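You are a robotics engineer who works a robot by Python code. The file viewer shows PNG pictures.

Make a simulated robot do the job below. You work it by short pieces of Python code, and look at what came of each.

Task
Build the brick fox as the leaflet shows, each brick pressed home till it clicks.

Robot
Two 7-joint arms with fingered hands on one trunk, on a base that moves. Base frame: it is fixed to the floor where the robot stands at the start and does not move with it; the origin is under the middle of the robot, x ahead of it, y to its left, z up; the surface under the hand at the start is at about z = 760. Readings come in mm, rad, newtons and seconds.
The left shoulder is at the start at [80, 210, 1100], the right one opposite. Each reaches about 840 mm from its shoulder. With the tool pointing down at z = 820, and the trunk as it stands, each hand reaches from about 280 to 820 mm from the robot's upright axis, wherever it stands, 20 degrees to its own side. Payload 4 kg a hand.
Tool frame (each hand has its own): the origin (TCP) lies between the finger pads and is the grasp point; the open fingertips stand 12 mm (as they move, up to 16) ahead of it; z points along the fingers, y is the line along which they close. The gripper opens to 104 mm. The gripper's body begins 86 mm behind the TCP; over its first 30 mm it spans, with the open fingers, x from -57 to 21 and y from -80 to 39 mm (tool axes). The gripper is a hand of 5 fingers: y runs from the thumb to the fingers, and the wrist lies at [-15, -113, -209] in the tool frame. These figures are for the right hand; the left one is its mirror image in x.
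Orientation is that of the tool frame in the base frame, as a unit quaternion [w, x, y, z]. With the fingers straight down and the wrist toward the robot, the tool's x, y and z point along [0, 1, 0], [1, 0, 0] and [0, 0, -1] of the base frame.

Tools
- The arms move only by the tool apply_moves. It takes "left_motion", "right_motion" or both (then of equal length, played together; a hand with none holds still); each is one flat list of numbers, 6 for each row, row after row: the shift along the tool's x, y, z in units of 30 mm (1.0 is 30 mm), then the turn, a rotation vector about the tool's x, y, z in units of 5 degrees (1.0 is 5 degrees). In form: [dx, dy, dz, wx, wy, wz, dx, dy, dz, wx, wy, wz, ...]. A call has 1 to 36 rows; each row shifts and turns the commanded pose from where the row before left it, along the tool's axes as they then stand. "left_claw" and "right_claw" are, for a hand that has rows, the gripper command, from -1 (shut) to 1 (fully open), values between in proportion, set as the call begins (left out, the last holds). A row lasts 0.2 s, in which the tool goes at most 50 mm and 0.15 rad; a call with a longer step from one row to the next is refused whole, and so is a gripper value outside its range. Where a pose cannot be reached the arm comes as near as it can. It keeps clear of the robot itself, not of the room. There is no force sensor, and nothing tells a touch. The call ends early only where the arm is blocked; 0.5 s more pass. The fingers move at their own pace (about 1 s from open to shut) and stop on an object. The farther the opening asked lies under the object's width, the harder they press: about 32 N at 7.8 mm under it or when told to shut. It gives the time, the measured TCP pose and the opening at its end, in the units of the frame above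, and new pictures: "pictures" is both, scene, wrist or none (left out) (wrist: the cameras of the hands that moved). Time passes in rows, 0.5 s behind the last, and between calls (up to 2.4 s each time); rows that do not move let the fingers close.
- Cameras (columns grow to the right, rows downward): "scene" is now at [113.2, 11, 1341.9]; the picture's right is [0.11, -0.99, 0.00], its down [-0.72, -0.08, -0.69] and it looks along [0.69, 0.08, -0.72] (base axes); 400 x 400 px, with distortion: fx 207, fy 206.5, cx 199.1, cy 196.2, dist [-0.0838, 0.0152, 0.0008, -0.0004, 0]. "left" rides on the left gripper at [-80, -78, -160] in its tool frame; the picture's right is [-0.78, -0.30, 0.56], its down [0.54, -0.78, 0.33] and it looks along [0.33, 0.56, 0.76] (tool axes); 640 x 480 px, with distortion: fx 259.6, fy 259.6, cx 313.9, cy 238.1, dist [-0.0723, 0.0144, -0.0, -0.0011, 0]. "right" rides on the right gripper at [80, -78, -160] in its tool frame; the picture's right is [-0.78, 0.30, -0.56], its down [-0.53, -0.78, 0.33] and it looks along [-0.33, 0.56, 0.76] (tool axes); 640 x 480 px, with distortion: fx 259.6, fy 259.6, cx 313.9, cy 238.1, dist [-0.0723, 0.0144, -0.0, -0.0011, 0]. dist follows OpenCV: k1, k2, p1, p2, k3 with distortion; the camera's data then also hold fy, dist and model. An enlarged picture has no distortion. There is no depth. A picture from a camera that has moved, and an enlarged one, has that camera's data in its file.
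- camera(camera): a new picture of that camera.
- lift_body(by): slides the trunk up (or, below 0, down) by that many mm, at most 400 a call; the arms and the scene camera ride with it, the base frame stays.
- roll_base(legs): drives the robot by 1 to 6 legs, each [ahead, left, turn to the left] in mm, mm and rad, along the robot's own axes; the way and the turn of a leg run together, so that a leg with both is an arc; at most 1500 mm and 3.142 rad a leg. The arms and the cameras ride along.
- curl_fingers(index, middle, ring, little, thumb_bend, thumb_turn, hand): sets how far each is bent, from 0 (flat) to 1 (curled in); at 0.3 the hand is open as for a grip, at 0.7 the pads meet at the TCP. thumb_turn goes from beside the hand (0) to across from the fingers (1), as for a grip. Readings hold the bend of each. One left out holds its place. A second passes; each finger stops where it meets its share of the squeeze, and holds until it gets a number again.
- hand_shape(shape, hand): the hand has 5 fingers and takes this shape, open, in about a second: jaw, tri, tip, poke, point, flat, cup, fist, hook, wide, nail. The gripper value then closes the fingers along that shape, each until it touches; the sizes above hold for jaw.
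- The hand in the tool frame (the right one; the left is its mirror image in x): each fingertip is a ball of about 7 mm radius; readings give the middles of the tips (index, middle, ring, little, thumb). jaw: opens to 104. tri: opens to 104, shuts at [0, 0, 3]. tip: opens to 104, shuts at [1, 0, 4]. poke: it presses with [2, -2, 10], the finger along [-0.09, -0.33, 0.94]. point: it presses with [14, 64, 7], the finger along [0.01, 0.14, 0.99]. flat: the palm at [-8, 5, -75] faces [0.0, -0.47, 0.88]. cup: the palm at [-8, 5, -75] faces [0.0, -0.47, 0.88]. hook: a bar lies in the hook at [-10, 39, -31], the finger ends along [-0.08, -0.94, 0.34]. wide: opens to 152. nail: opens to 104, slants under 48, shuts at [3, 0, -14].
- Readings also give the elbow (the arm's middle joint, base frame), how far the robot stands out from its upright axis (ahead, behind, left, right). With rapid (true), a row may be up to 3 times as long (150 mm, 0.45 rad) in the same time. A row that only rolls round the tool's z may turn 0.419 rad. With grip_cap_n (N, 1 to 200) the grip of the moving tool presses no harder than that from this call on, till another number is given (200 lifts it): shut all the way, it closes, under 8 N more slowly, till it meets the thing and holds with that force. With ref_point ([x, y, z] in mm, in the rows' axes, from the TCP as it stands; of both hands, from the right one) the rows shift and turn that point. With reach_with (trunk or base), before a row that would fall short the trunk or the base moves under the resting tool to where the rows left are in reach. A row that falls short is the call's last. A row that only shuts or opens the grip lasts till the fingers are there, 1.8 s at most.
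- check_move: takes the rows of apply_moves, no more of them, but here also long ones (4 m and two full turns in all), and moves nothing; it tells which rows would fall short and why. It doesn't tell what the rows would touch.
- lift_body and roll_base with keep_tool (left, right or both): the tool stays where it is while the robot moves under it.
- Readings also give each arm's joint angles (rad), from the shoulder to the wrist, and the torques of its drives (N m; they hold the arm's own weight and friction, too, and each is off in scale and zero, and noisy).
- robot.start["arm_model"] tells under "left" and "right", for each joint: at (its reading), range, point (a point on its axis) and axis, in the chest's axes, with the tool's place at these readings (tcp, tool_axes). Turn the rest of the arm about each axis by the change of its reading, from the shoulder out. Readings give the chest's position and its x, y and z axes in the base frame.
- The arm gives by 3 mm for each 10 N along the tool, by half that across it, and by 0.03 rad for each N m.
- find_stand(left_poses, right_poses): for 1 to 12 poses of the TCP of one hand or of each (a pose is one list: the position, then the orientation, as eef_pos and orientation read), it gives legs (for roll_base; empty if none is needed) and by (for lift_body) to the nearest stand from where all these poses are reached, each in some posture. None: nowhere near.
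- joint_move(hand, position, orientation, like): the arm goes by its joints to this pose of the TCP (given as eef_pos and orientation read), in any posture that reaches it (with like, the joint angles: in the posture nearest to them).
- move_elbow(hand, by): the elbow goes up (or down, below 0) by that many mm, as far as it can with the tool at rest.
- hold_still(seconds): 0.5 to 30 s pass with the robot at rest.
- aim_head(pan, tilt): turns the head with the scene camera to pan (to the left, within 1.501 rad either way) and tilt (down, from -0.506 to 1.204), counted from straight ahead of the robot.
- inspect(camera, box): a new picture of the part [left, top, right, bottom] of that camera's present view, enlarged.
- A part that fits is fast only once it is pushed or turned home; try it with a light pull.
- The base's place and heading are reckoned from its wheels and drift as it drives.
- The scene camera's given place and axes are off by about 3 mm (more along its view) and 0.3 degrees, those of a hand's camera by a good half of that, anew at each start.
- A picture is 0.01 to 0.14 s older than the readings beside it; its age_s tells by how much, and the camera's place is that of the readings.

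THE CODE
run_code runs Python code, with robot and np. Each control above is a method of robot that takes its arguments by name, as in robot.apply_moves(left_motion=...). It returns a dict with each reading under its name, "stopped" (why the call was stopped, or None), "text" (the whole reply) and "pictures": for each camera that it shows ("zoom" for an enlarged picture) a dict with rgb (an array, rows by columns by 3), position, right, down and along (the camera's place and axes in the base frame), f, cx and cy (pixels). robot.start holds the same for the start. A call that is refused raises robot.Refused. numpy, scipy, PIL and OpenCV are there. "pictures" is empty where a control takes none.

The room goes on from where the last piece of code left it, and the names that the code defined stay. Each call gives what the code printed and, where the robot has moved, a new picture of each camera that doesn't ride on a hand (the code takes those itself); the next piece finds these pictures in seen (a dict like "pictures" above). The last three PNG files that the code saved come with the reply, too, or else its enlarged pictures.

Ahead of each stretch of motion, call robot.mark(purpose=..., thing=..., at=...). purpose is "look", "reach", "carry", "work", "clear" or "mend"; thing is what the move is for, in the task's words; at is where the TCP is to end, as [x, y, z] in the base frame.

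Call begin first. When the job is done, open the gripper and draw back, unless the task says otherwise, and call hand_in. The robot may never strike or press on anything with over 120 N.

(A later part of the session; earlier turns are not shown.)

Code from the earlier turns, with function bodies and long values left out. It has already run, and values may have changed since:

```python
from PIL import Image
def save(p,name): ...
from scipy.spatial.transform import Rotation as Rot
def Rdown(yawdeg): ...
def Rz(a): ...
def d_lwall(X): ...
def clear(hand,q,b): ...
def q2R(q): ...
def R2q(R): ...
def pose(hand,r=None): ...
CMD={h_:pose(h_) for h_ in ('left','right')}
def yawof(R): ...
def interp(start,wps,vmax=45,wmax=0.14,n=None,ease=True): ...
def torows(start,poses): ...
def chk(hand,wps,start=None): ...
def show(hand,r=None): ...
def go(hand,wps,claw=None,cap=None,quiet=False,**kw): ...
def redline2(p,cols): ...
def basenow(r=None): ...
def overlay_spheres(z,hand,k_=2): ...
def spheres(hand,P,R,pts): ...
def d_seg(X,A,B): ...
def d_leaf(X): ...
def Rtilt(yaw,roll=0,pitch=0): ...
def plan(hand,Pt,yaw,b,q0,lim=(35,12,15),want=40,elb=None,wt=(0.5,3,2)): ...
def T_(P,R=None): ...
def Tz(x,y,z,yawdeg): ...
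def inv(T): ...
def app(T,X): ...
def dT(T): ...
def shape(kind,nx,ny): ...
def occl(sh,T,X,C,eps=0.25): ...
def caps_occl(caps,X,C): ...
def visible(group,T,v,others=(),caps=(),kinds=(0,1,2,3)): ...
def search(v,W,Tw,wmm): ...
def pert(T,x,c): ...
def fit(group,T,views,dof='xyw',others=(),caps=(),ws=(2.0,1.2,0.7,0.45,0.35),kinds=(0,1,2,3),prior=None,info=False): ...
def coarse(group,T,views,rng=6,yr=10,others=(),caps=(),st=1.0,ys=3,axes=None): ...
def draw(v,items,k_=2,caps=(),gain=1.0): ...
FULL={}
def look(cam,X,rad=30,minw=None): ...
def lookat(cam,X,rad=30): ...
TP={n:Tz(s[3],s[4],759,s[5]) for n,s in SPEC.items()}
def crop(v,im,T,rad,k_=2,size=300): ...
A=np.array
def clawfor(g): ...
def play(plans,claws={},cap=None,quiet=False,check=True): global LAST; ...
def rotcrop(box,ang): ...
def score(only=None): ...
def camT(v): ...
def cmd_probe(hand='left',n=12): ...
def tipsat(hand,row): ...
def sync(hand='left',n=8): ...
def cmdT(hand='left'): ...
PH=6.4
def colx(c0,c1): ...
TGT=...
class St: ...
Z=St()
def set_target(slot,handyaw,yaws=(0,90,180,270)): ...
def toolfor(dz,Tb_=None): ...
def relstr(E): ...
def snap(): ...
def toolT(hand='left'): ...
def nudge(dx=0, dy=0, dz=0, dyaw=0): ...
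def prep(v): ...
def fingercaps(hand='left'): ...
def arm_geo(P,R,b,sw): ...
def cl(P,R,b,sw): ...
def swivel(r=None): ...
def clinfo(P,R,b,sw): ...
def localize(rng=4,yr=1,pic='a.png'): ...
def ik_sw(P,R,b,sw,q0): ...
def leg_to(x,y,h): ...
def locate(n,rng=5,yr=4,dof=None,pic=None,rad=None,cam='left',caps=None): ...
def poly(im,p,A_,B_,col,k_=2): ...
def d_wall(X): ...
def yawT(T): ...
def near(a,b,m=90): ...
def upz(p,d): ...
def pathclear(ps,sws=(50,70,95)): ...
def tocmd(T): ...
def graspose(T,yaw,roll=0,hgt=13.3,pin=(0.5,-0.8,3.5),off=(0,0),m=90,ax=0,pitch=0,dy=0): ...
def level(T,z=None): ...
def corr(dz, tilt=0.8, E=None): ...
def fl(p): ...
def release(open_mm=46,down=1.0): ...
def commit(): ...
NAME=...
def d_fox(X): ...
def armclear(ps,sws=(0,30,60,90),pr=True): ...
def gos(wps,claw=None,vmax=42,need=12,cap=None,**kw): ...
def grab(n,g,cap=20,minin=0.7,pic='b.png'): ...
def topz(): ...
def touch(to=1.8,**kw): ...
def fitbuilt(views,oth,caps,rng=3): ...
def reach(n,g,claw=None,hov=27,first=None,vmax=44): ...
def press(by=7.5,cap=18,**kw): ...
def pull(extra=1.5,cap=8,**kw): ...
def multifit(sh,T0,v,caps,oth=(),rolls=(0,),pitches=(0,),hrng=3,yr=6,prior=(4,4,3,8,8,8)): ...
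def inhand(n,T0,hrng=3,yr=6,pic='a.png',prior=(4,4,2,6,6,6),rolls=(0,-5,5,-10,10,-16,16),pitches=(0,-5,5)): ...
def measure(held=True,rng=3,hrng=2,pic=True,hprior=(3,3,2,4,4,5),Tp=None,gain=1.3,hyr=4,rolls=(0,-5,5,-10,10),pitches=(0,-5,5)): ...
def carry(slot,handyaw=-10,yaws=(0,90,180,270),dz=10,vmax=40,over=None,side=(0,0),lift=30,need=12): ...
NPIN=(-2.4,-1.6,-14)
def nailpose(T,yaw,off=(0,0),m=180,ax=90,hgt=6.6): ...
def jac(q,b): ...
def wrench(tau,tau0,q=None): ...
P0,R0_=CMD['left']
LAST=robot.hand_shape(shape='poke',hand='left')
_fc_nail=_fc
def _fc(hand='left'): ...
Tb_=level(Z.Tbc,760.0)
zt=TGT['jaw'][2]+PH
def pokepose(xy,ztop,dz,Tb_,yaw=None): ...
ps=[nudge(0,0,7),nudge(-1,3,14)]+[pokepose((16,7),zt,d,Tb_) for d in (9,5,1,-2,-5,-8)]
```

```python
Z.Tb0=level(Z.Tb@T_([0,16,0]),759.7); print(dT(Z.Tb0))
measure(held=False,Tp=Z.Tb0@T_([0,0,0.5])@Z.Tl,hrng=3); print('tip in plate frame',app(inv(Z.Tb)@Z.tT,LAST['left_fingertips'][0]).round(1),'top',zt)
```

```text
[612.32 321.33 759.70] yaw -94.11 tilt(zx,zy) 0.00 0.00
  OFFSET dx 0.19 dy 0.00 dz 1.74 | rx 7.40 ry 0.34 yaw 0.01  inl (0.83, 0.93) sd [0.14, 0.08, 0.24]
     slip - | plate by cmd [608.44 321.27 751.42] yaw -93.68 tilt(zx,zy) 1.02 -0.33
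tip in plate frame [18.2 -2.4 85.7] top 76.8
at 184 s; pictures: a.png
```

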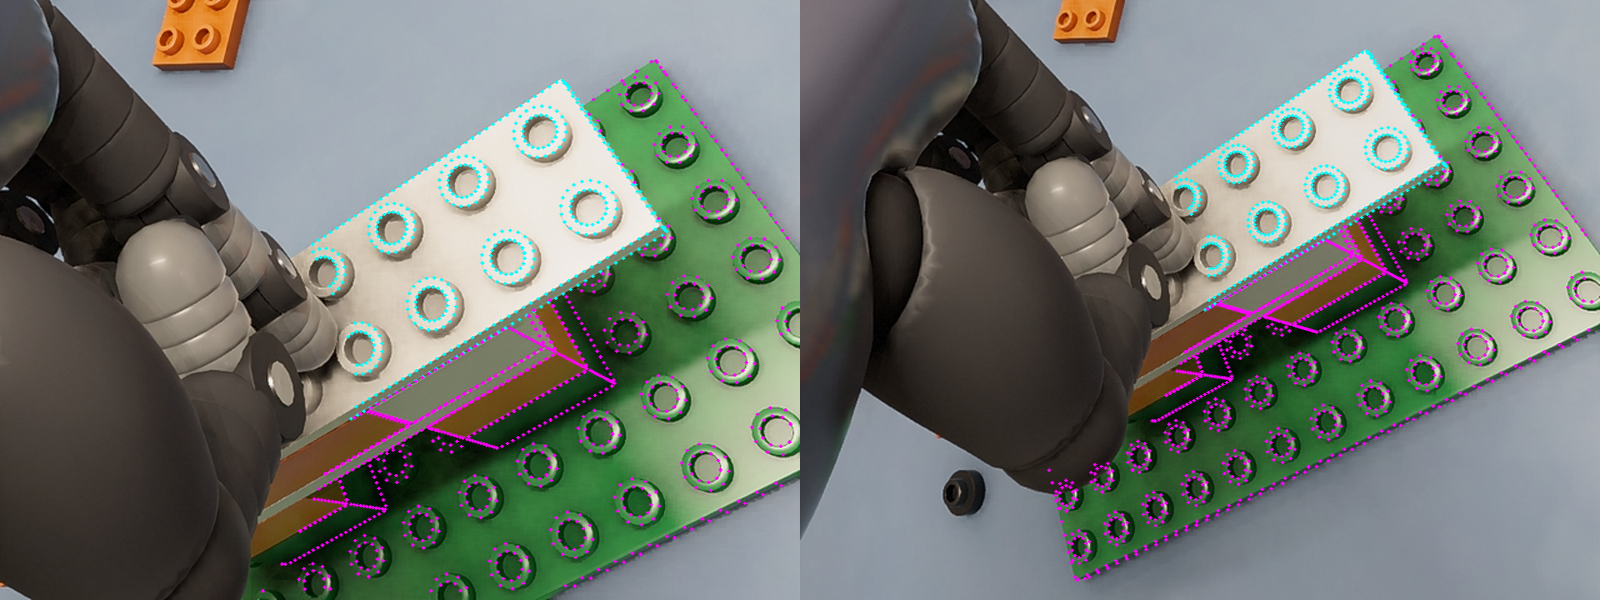

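```python
Z.Tb0=level(Z.Tb,759.7)
def nudge(dx=0,dy=0,dz=0): return (CMD['left'][0]+Rz(np.radians(yawT(Z.Tb0)))@[dx,dy,dz],CMD['left'][1])
play({'left':[nudge(0,0.3,-2.5),nudge(0,0.6,-5),nudge(0,1,-7.5)]}); print(LAST['left_joint torques'],LAST['left_fingertips'][0])
measure(held=False,Tp=Z.Tb0@T_([0,0,0.5])@Z.Tl,hrng=3); print('tip in plate frame',app(inv(Z.Tb)@Z.tT,LAST['left_fingertips'][0]).round(1),'top',zt)
```

```text
left t 184.6 P [613.6 306.8 846.2] yaw -5.4 P-cmd [ 2.5  1.9 14.4] rot err [-0.14 -1.21  0.2 ] gap 0.1 stopped None 
   q [0.705, -0.012, -0.538, 2.171, 0.099, -1.497, -0.143] elbow [259.1, 315.0, 870.6] chest z 1168.8
[-1.11, -3.29, 1.43, -5.54, -0.63, -2.91, -0.19] [-2.6, -3.4, 2.2]
  OFFSET dx 0.15 dy -0.10 dz -0.24 | rx 0.63 ry 0.18 yaw -0.00  inl (0.83, 0.94) sd [0.15, 0.08, 0.25]
     slip - | plate by cmd [606.94 321.30 745.94] yaw -93.74 tilt(zx,zy) 1.52 -0.40
tip in plate frame [18.1 -0.6 83.8] top 76.8
at 185 s; pictures: scene, a.png
```

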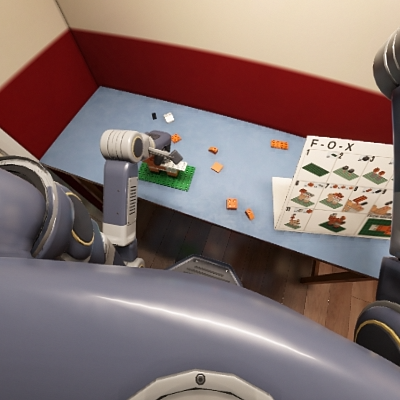

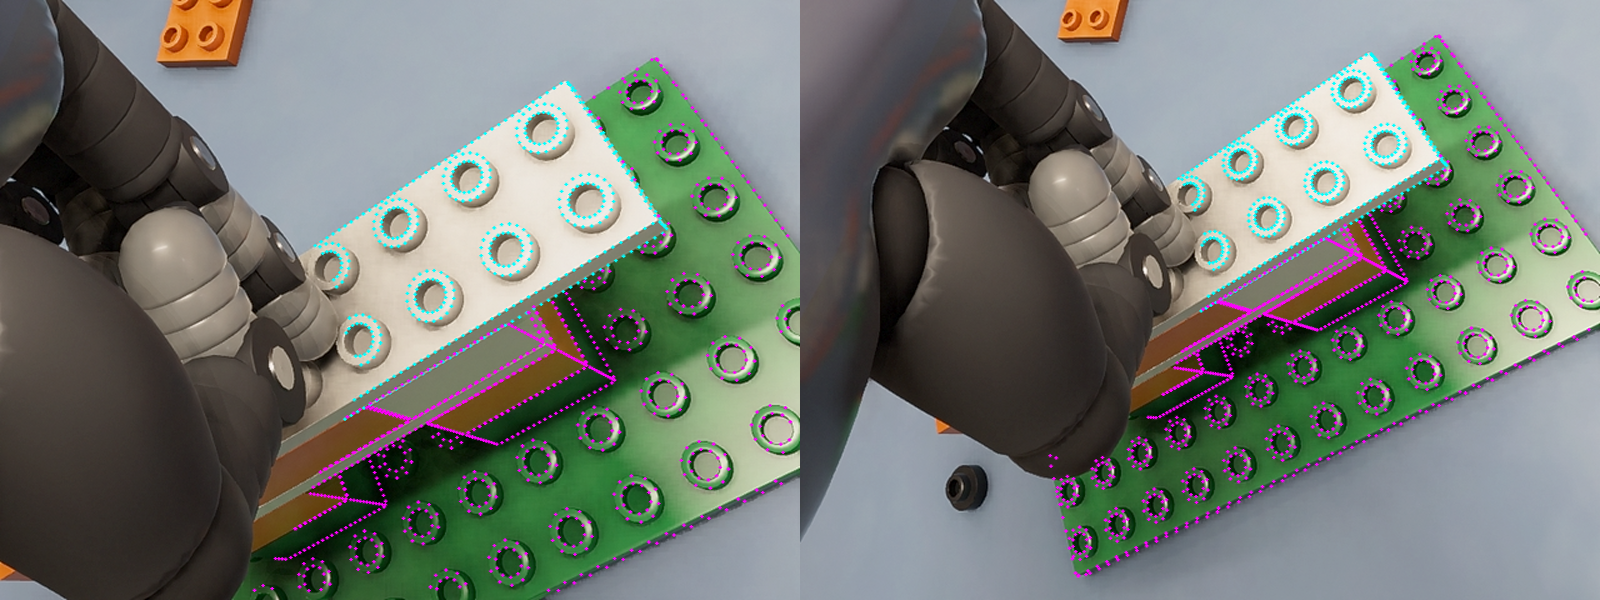

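```python
commit(); robot.mark(purpose='clear',thing=NAME['WP2'],at=fl(CMD['left'][0]+[0,0,45]))
play({'left':[nudge(0,0,8),nudge(0,0,18),nudge(0,0,34),nudge(8,4,48)]},quiet=True)
localize(rng=4,yr=1,pic='a.png'); Z.Tb0=level(Z.Tbc,759.7); Z.Tb0[:2,3]=(Z.Tb[:2,3]+Z.Tbc[:2,3])/2
def nailpose(T,yaw,off=(0,0),m=180,ax=90,hgt=6.6,roll=-12,pin=None): return graspose(T,yaw,roll=roll,hgt=hgt,pin=NPIN if pin is None else pin,m=m,ax=ax,off=off,pitch=-1.0)
g=nailpose(TP['T22'],-24,m=90,ax=0); robot.mark(purpose='reach',thing=NAME['T22'],at=fl(g[0]))
LAST=robot.hand_shape(shape='nail',hand='left')
P0,R0_=CMD['left']; gos([(P0+[25,-70,-2],Rtilt(-13,-5)),(g[0]+[-4,10,62],Rtilt(-23,-11,-1)),upz(g,34)],claw=clawfor(43)); snap()
TP['T22']=locate('T22',rng=5,dof='xyzw',pic='b.png'); print(dT(tocmd(TP['T22'])))
for n in ('S1',): TP[n]=level(TP[n],759.6); TP[n]=locate(n,rng=5)
```

```text
plate [602.67 323.28 759.02] yaw -93.40 tilt(zx,zy) -0.10 -0.14 0.32 2202 | by cmd [601.43 321.82 759.79] yaw -93.33 tilt(zx,zy) -0.16 -0.25
  clear fox/leaflet/wall/left wall [ 45. 178. 193. 160.]
left t 189.1 P [675.1 148.3 787.5] yaw -23.9 P-cmd [2.3 1.6 1.5] rot err [-0.07  0.38 -0.09] gap 42.7 stopped None 
   q [0.496, 0.243, -0.73, 1.71, 0.38, -1.23, 0.019] elbow [332.2, 353.0, 872.4] chest z 1169.4
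T22 [670.01 146.80 759.23] yaw -23.73 tilt(zx,zy) 0.00 0.00 inl 0.99 n 115 moved [-1.3 -1.1 -0.4]
[669.10 146.90 758.92] yaw -23.67 tilt(zx,zy) -0.49 -0.37
Traceback (most recent call last):
  File "code94", line 9, in <module>
    for n in ('S1',): TP[n]=level(TP[n],759.6); TP[n]=locate(n,rng=5)
                                                      ~~~~~~^^^^^^^^^
  File "code44", line 12, in locate
    T=coarse(sh,TP[n],[v],rng=rng,yr=0 if rd else yr,ys=2,caps=caps,st=0.75 if rng<7 else 1.0); T=fit(sh,T,[v],dof or ('xy' if rd else 'xyw'),caps=caps,ws=(1.2,0.8,0.6,0.45,0.35,0.3))
  File "code21", line 123, in coarse
    if S.max()>best[0]: best=(S.max(),T_(D[S.argmax()])@T2)
       ^^^^^
AttributeError: 'int' object has no attribute 'max'
at 189 s; pictures: scene, a.png, b.png
```

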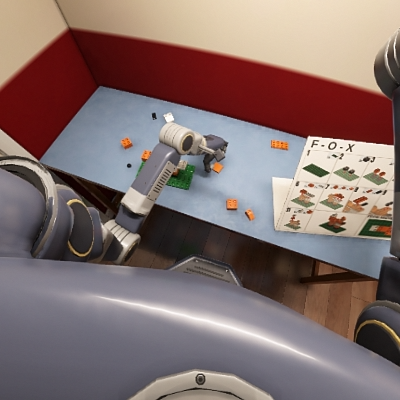

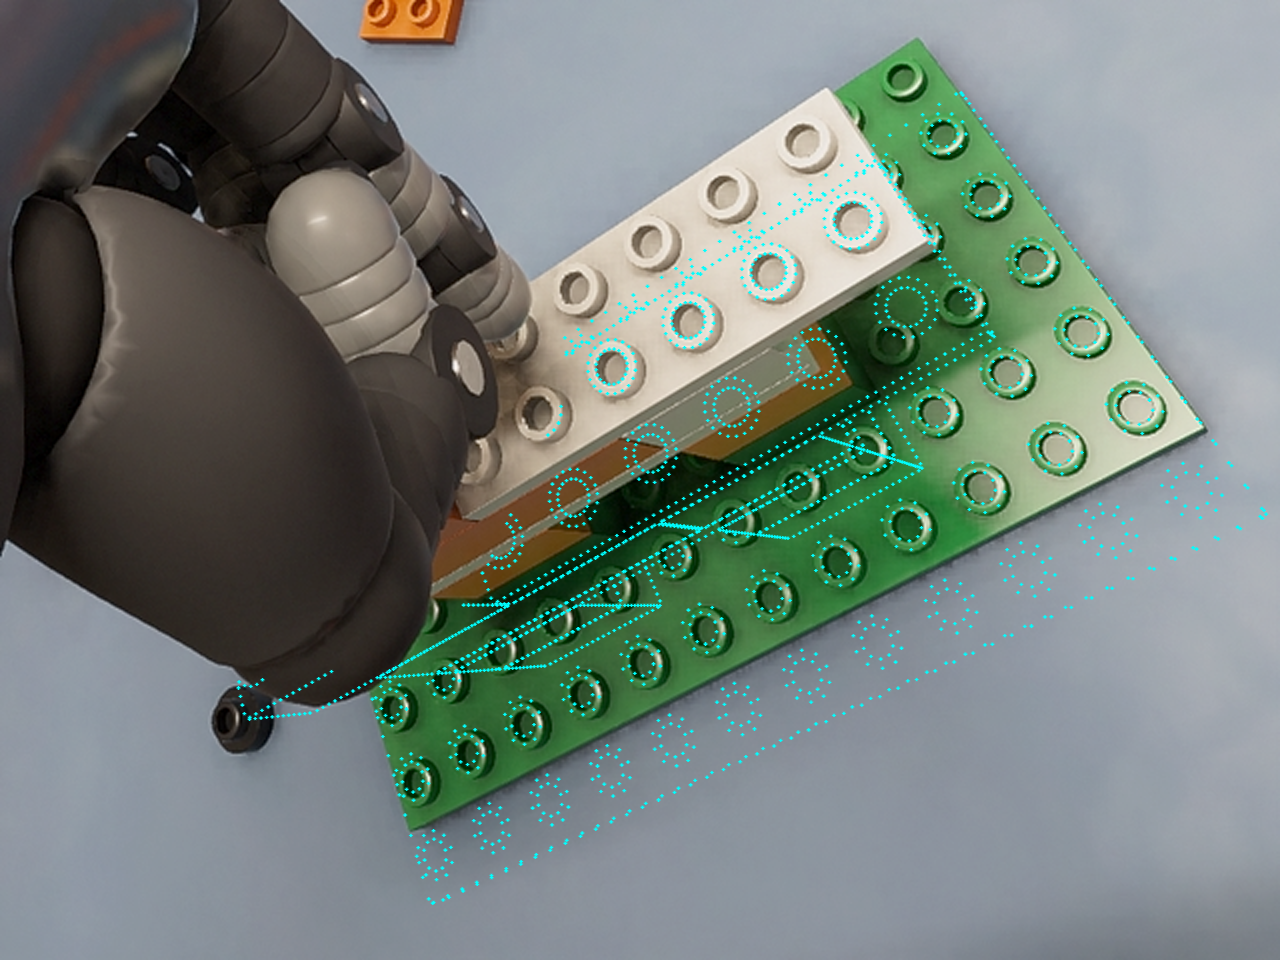

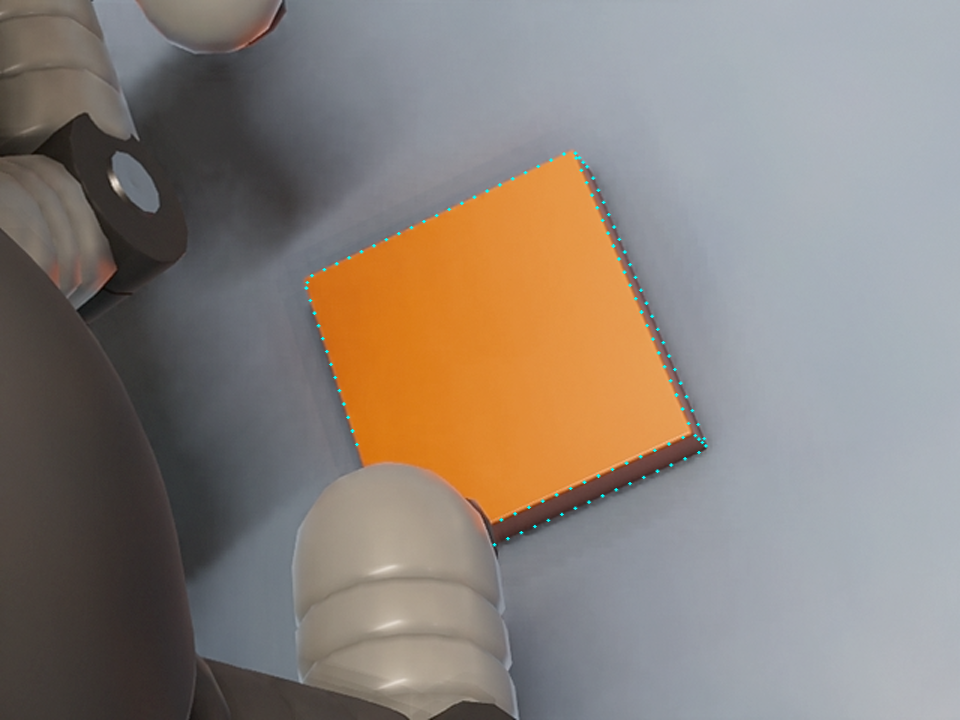

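```python
import inspect as _i
print(NPIN)
old=Z.Tb0.copy()
Z.Tb0=old@T_([0,16,0])
v=localize(rng=4,yr=2)
```

```text
(-2.4, -1.6, -14)
plate [616.44 321.02 760.08] yaw -92.74 tilt(zx,zy) 0.17 -0.10 0.8 382 | by cmd [615.34 321.05 760.43] yaw -92.68 tilt(zx,zy) -0.32 -0.47
at 189 s; pictures: a.png
```

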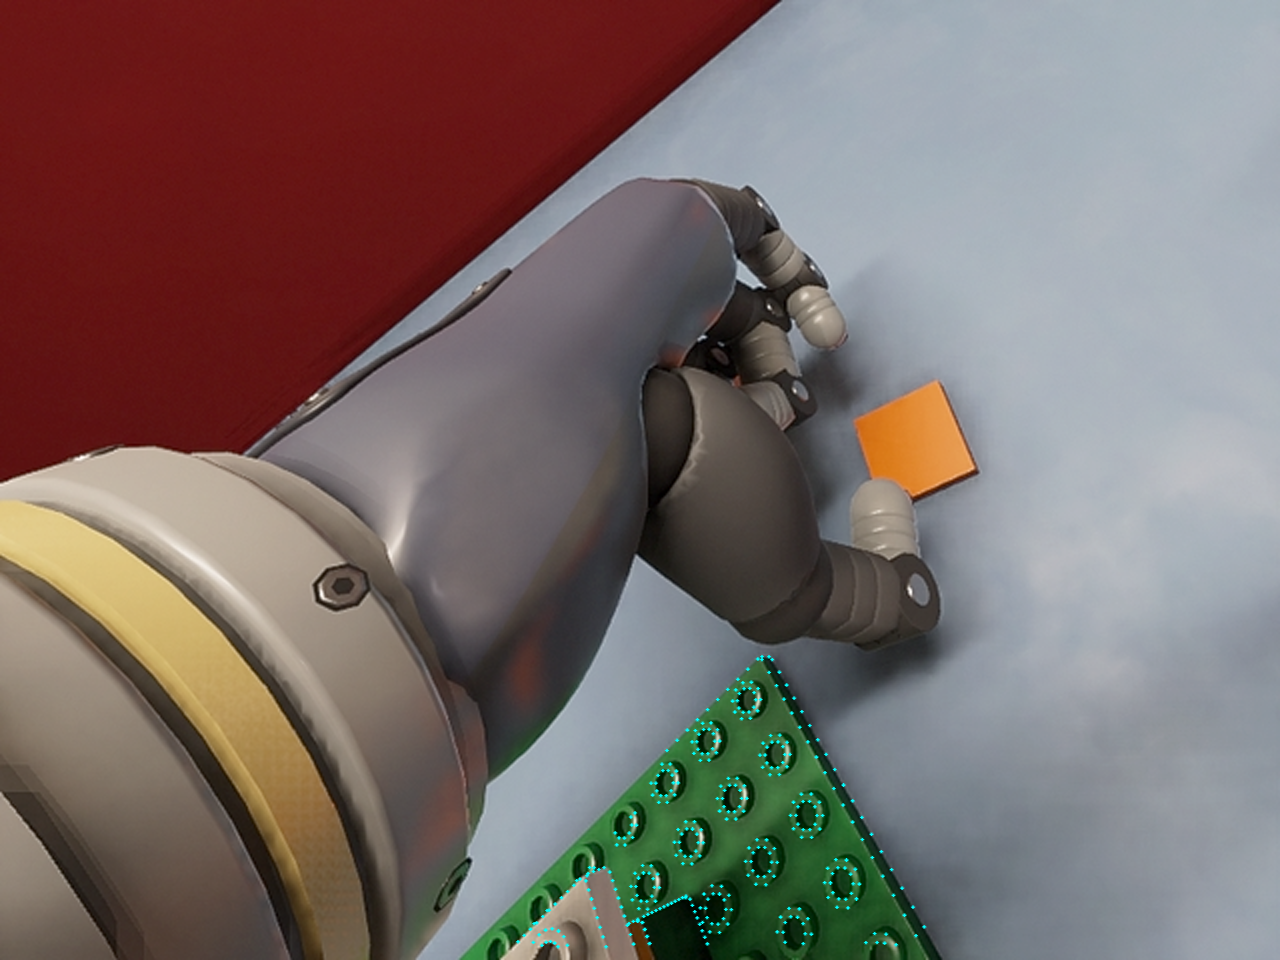

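```python
Z.Tb0=level(Z.Tbc,759.7)
TP['T22']=locate('T22',rng=3,yr=4,dof='xyzw')
Tw=tocmd(TP['T22']); print(dT(Tw)); 
g=nailpose(Tw,-24,m=90,ax=0); print(g[0],yawof(g[1]),CMD['left'][0], LAST['left_opening'] if 'left_opening' in LAST else [k for k in LAST])
print(np.array(LAST['left_fingertips']))
```

```text
T22 [669.94 146.79 759.35] yaw -23.76 tilt(zx,zy) 0.00 0.00 inl 0.98 n 115 moved [-0.1 -0.   0.1]
[669.03 146.89 759.04] yaw -23.70 tilt(zx,zy) -0.49 -0.37
[670.43468972 145.59032821 751.47229044] -23.700122051612368 [672.77398264 146.69035591 786.03703105] ['stopped', 'text', 't', 'left_eef_pos', 'left_orientation', 'left_finger_gap', 'left_shape', 'left_bend', 'left_fingertips', 'left_joint angles', 'left_joint torques', 'left_elbow', 'right_eef_pos', 'right_orientation', 'right_finger_gap', 'right_shape', 'right_bend', 'right_fingertips', 'right_joint angles', 'right_joint torques', 'right_elbow', "left joints allow a turn about the tool's z of", 'trunk travel left (down, up)', 'robot x, y, heading', 'stands out', 'chest position', 'chest axes', 'head pan, tilt', 'pictures']
[[ -0.2  28.8 -14.1]
 [  8.   -4.4 -47.6]
 [ 25.2  -6.3 -55.9]
 [ 37.1  -7.6 -62.1]
 [ -0.7 -28.3 -15.3]]
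at 189 s; pictures: 698_zoom.png
```

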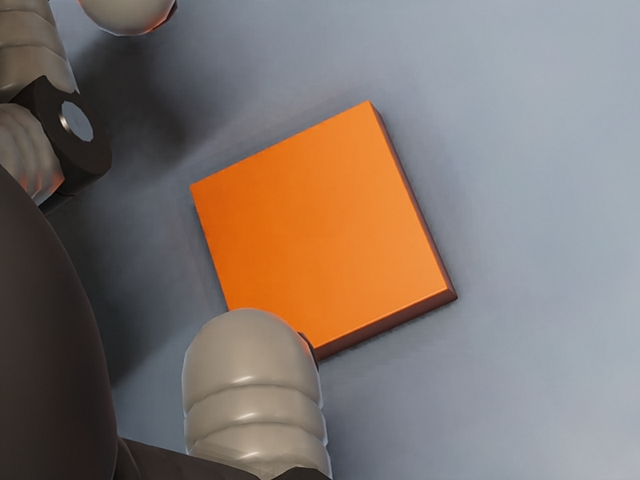

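```python
robot.mark(purpose='reach',thing=NAME['T22'],at=fl(g[0]))
d=CMD['left'][0][2]-g[0][2]
play({'left':[upz(g,d*0.55),upz(g,d*0.17),upz(g,1.5),g]},quiet=True)
play({'left':[g]},{'left':-1},cap=5)
print(LAST['left_finger_gap'])
q=inhand('T22',Tw)
```

```text
left t 191.7 P [669.8 147.7 753.7] yaw -23.9 P-cmd [-0.6  2.1  2.2] rot err [-0.01  0.29 -0.18] gap 26.1 stopped None 
   q [0.503, 0.185, -0.73, 1.644, 0.365, -1.133, -0.035] elbow [318.2, 346.2, 874.4] chest z 1169.7
26.1
  held [668.17 147.58 759.78] yaw -23.57 tilt(zx,zy) 0.63 -0.91 inl 0.94 in tool [-1.23 -2.72 -6.81] tips [[-1.6, 18.3, -12.6], [9.0, -3.8, -51.7], [-2.1, -22.8, -15.3]]
at 192 s; pictures: scene, a.png
```

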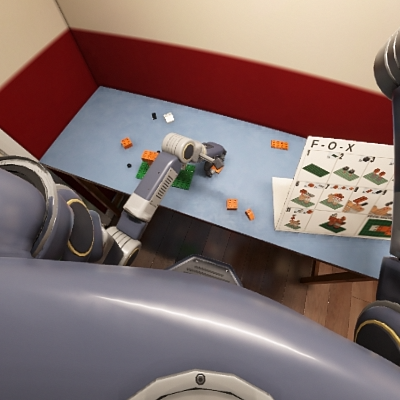

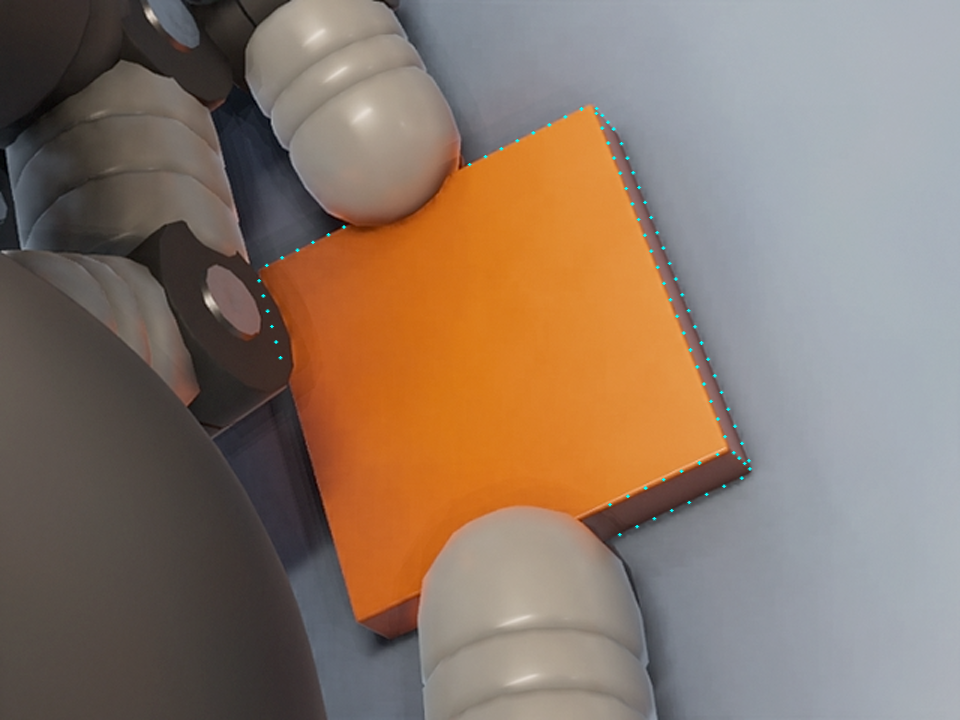

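```python
robot.mark(purpose='carry',thing=NAME['T22']+' to its place on the fox',at=fl(app(Z.Tb0,TGT['back'])))
g0=CMD['left']
play({'left':[upz(g0,8),upz(g0,16),upz(g0,24)]},quiet=True)
q=inhand('T22',cmdT()@Z.H); print(LAST['left_finger_gap'])
assert q>0.7
Z.Tb=Z.Tb0.copy()
carry('back',dz=14,side=(4,0),lift=40)
E=measure()
```

```text
held [668.51 147.60 781.26] yaw -23.98 tilt(zx,zy) -0.56 -4.50 inl 0.98 in tool [-0.5  -2.55 -5.66] tips [[-1.6, 18.3, -12.6], [9.0, -3.1, -53.9], [-2.1, -22.8, -15.3]]
26.1
  clear fox/leaflet/wall/left wall [ 53. 178. 196. 151.]
left t 194.9 P [619.6 317.1 846.7] yaw -2.4 P-cmd [1.7 1.3 1.8] rot err [ 0.17  0.25 -0.06] gap 25.8 stopped None 
   q [0.873, 0.009, -0.433, 2.096, 0.469, -1.52, -0.173] elbow [264.0, 311.0, 869.4] chest z 1169.3
  OFFSET dx 4.37 dy 0.08 dz 13.68 | rx -1.80 ry 2.32 yaw 0.63  inl (0.85, 0.95) sd [0.43, 0.11, 0.77]
     slip dx 0.29 dy -0.08 dz -1.60 | rx 2.71 ry 1.64 yaw 0.69 | plate by cmd [615.84 321.94 758.35] yaw -92.63 tilt(zx,zy) -0.18 -0.38
at 195 s; pictures: scene, a.png
```

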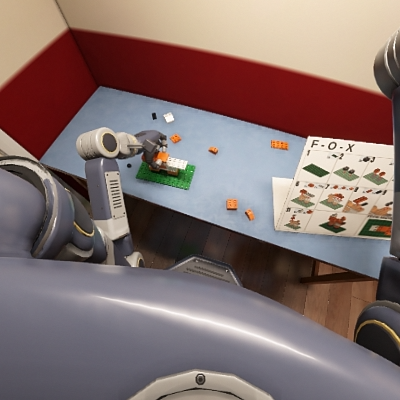

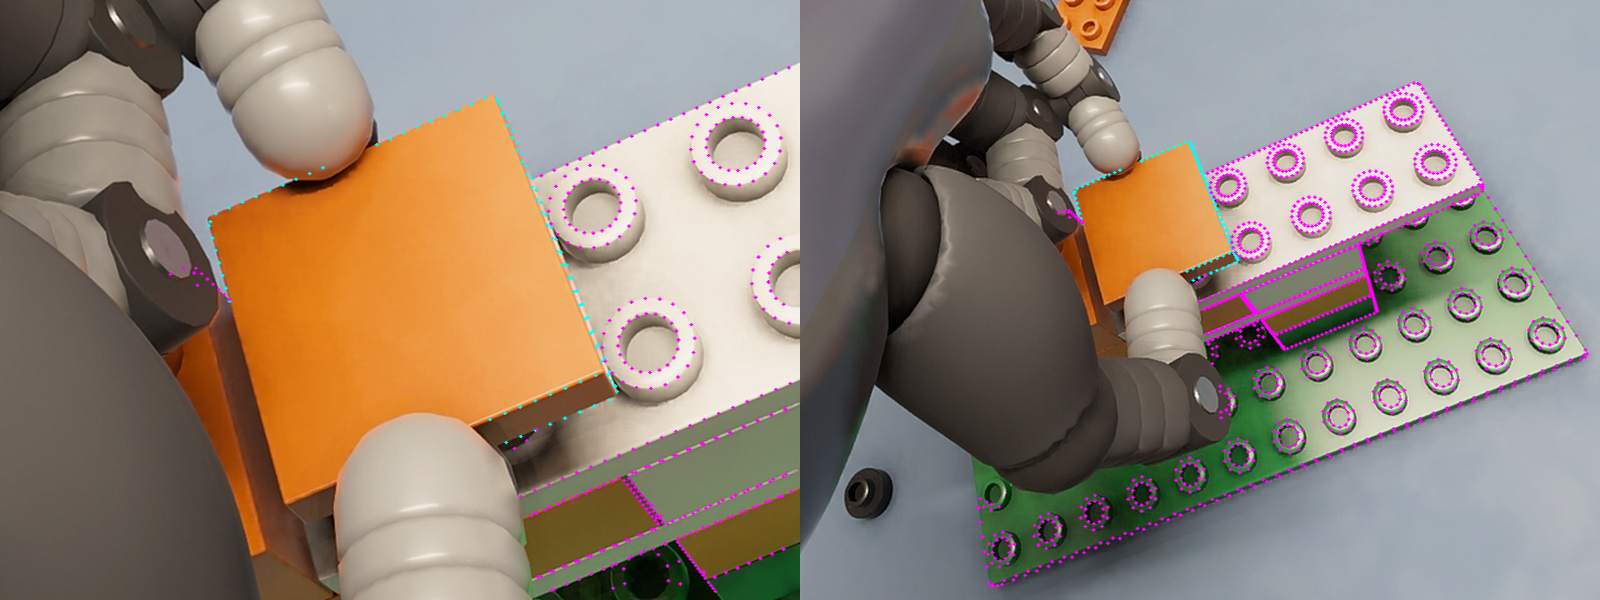

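```python
c=corr(7.0); ex=Rz(np.radians(yawT(Z.Tb0)))@A([1.0,0,0])
c1=corr(10.0)
play({'left':[(c1[0]+2.5*ex,c1[1]),(c[0]+0.9*ex,c[1])]},quiet=True)
E=measure()
```

```text
OFFSET dx 1.22 dy -0.32 dz 6.19 | rx -0.45 ry -0.10 yaw -0.09  inl (0.83, 0.87) sd [0.45, 0.1, 0.77]
     slip dx -0.03 dy -0.08 dz 0.05 | rx -0.25 ry 0.14 yaw -0.23 | plate by cmd [616.07 322.57 759.20] yaw -92.75 tilt(zx,zy) -0.15 -0.70
at 196 s; pictures: scene, a.png
```

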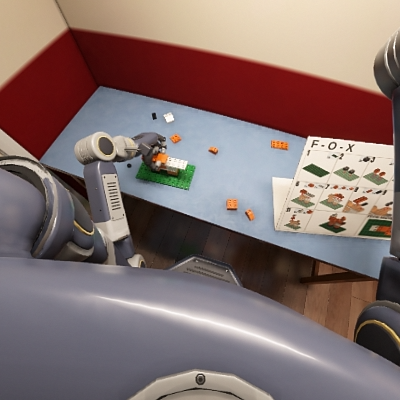

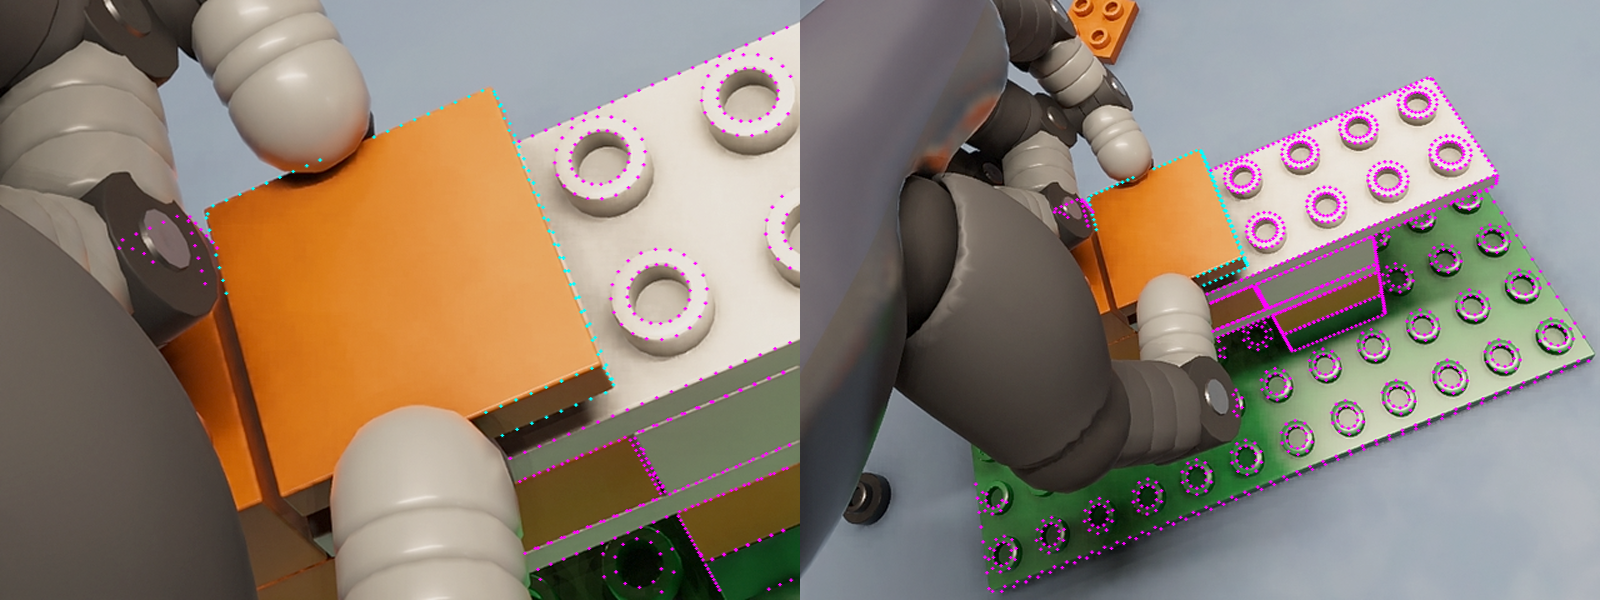

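```python
robot.mark(purpose='work',thing='press '+NAME[Z.n]+' home',at=fl(corr(0)[0])); Z.zfree=Z.Tbc[2,3]
E2=Z.E.copy(); E2[0,3]-=0.2
play({'left':[corr(4.2,E=E2),corr(2.2,E=E2)]},quiet=True); print(LAST['left_joint torques'])
E=measure()
```

```text
[-0.41, 3.33, 1.88, 5.02, 0.46, 0.44, 0.1]
  OFFSET dx 0.01 dy -0.07 dz 3.50 | rx -0.09 ry -0.56 yaw 0.02  inl (0.82, 0.9) sd [0.46, 0.1, 0.77]
     slip dx 0.12 dy -0.05 dz 0.13 | rx -0.58 ry 0.18 yaw 0.13 | plate by cmd [615.99 322.24 758.02] yaw -92.63 tilt(zx,zy) 0.04 -0.66
at 196 s; pictures: scene, a.png
```

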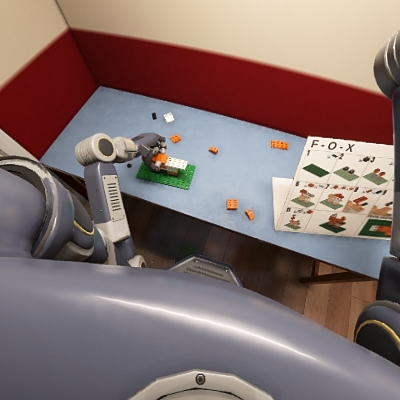

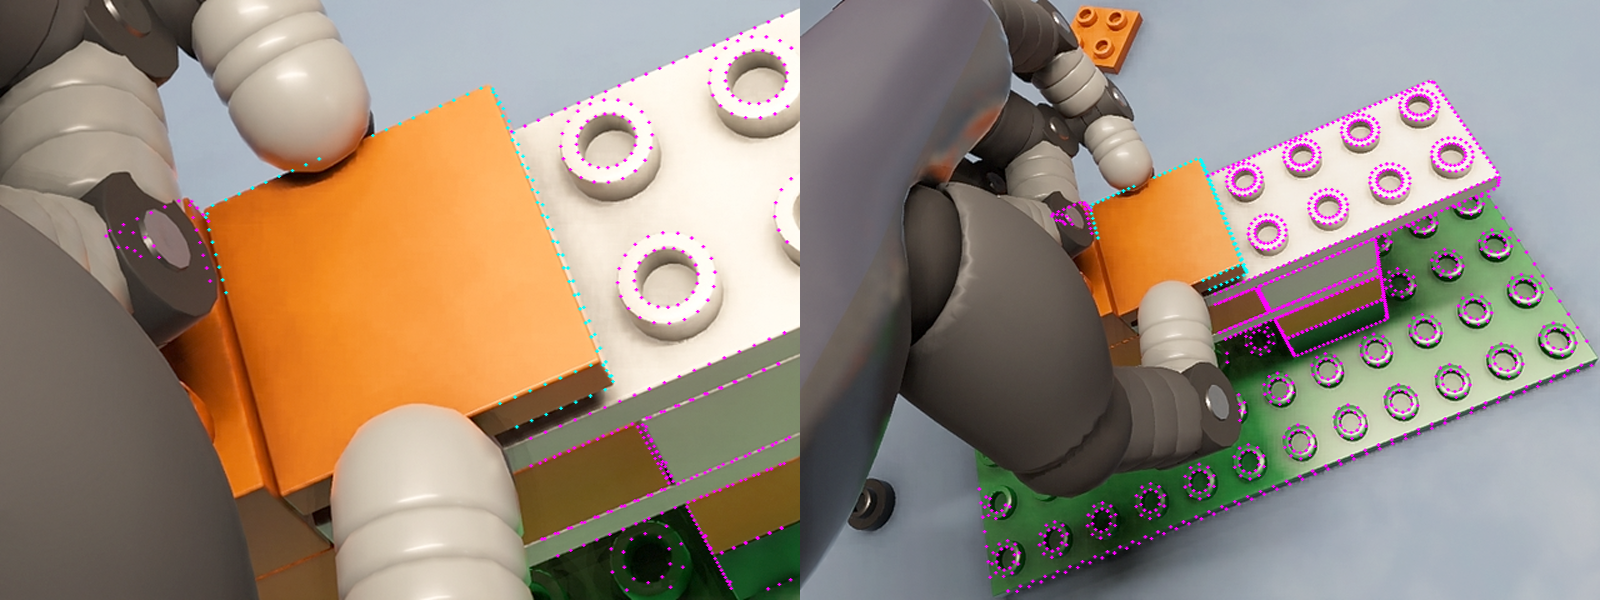

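```python
ok=press(by=10,cap=18); print(ok,LAST['left_finger_gap'],np.array(LAST['left_fingertips'])[[0,4]])
```

```text
press, torques [-0.63, -0.14, 2.44, -0.83, -1.49, -0.66, 0.04]
  OFFSET dx 0.07 dy 0.44 dz 1.13 | rx 1.67 ry -4.62 yaw 0.26  inl (0.81, 0.95) sd [0.53, 0.1, 0.86]
     slip dx 0.49 dy -0.08 dz 0.60 | rx -4.40 ry -1.28 yaw 0.57 | plate by cmd [615.29 321.76 750.99] yaw -92.31 tilt(zx,zy) 0.54 -0.34
  squeeze of the arm 8.2 mm
False 25.8 [[ -3.8  19.7 -13.5]
 [ -4.  -22.6 -15.5]]
at 197 s; pictures: scene, a.png
```

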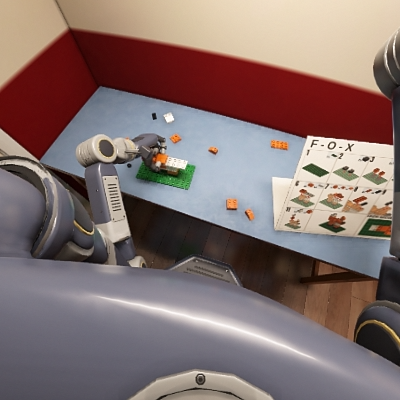

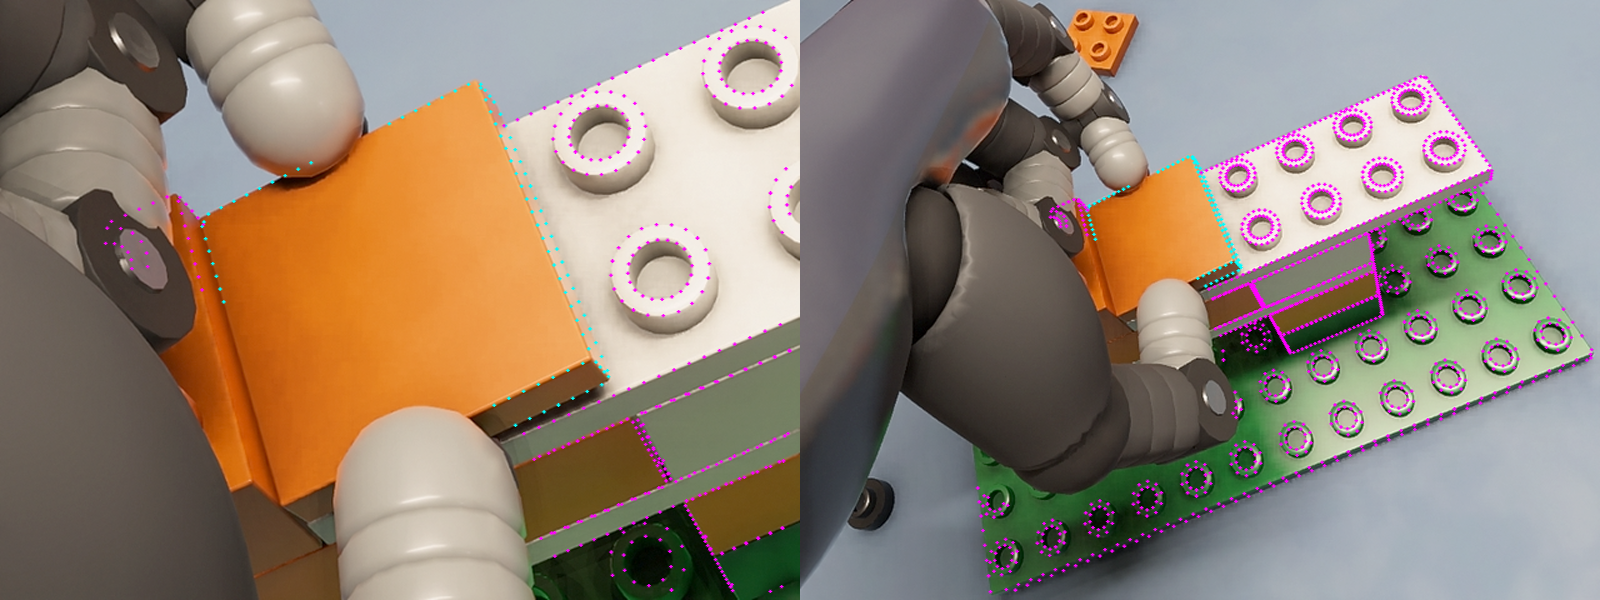

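```python
tips=np.array(LAST['left_fingertips'])
print('tips in tile frame',app(inv(Z.H),tips).round(1) if True else '')
Tt=inv(Z.Tb)@Z.tT
print('tips in plate frame',app(Tt,tips).round(1))
print(Z.Tl.round(2)); print('tool axes in plate',Tt[:3,:3].round(3))
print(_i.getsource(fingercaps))
for c in fingercaps(): print(app(inv(Z.Tb),A(c[0])).round(1),app(inv(Z.Tb),A(c[1])).round(1),c[2])
v=lookat('left',app(Z.Tb,[0,-8,80]),22); Image.fromarray(v['rgb']).resize((1280,960),Image.LANCZOS).save('a.png')
```

```text
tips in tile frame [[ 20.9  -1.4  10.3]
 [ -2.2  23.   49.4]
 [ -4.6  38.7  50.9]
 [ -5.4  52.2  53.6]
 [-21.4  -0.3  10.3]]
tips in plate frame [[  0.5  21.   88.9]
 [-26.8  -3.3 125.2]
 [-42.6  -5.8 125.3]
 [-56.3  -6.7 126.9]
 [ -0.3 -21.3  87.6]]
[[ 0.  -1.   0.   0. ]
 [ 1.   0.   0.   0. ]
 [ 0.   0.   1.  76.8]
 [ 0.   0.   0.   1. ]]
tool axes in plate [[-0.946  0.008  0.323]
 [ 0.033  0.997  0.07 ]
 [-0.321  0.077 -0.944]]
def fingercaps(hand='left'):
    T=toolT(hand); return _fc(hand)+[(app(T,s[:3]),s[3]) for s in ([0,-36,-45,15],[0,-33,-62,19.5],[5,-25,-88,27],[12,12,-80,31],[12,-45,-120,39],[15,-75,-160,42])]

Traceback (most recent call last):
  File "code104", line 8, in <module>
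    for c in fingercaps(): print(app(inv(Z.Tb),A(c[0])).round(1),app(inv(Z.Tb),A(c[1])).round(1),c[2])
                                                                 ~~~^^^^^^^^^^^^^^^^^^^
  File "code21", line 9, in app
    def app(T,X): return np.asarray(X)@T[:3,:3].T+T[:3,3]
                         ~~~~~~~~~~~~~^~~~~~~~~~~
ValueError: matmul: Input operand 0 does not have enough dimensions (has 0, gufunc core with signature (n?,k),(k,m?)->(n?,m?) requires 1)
at 197 s; pictures: none, as the robot has not moved
```

```python
def rock(rx,ry,dz,dx=0,dy=0,rz=0,base=None):
    Q=Rz(np.radians(yawT(Z.Tb0))); D=Rot.from_rotvec(Q@np.radians([rx,ry,rz])).as_matrix(); P,R=CMD['left'] if base is None else base
    c=app(T_(P,R),Z.H[:3,3]); return (c+D@(P-c)+Q@A([dx,dy,dz]),D@R)
play({'left':[rock(-0.7,3.2,-1.0),rock(-1.5,6.5,-2.0)]},quiet=True); print(LAST['left_joint torques'])
E=measure(hrng=3); print('squeeze',Z.zfree-Z.Tbc[2,3]); print((inv(Z.Tb)@Z.tT)[:3,:3].round(3))
```

```text
[-1.12, 0.99, 1.39, -0.2, -0.94, -0.64, -0.1]
  OFFSET dx -0.19 dy 0.44 dz -0.73 | rx 0.19 ry 0.55 yaw 0.53  inl (0.79, 0.98) sd [0.55, 0.22, 0.89]
     slip dx 0.17 dy -0.12 dz 1.58 | rx -1.30 ry -0.13 yaw -0.26 | plate by cmd [615.64 321.34 752.42] yaw -92.83 tilt(zx,zy) 0.41 -0.37
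squeeze 6.783773506471903
[[-0.977  0.006  0.214]
 [ 0.016  0.999  0.045]
 [-0.214  0.048 -0.976]]
at 198 s; pictures: scene, a.png
```

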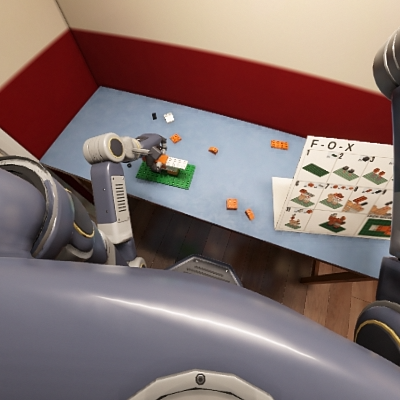

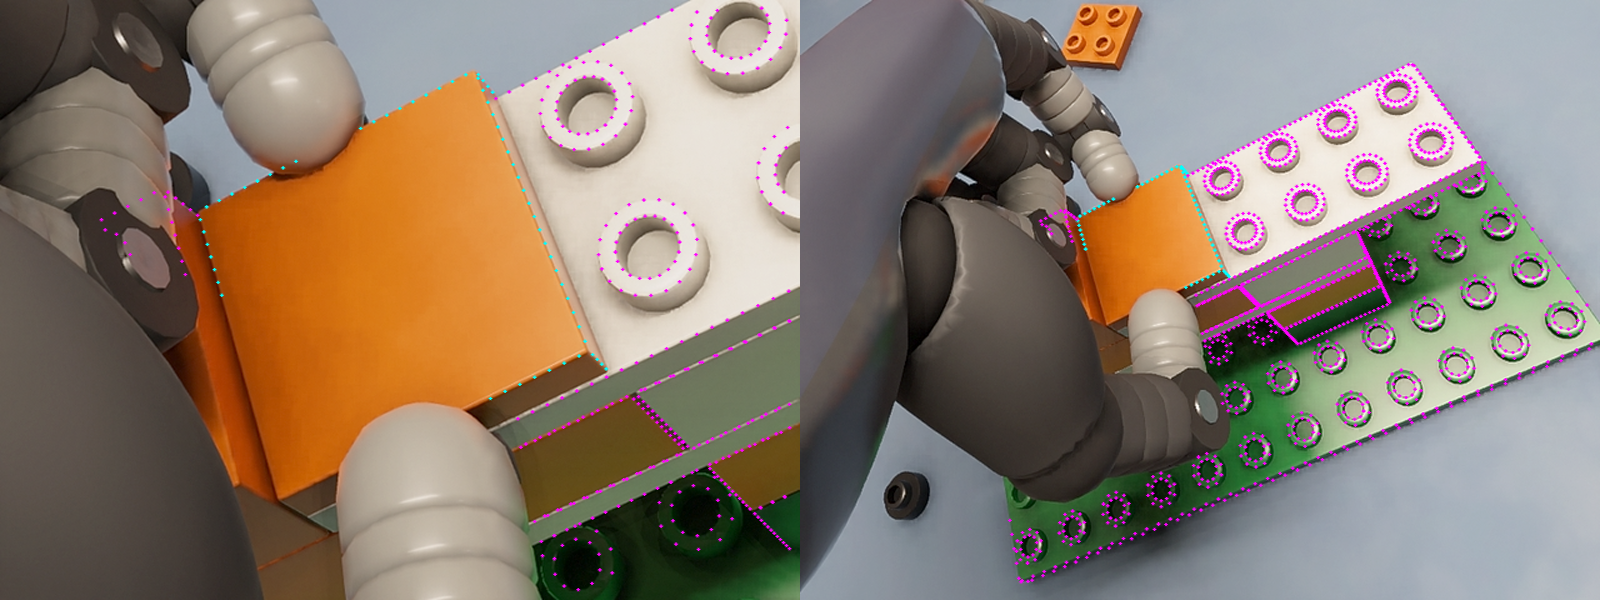

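```python
ok=pull(extra=1.0,cap=8); print(ok, LAST['left_joint torques'],LAST['left_finger_gap'])
v=lookat('left',app(Z.Tb,[6,-14,78]),20); Image.fromarray(v['rgb']).resize((1280,960),Image.LANCZOS).save('b.png')
```

```text
pull
  OFFSET dx -0.02 dy 0.11 dz -0.19 | rx -0.17 ry 0.25 yaw 0.40  inl (0.85, 1.0) sd [0.46, 0.17, 0.76]
     slip dx -0.49 dy -0.00 dz -0.55 | rx -0.27 ry -0.17 yaw -0.09 | plate by cmd [616.19 321.53 759.11] yaw -92.79 tilt(zx,zy) -0.12 -0.38
True [-1.13, 3.5, 1.37, 5.22, 0.4, 0.51, 0.14] 25.4
at 199 s; pictures: scene, a.png, b.png
```

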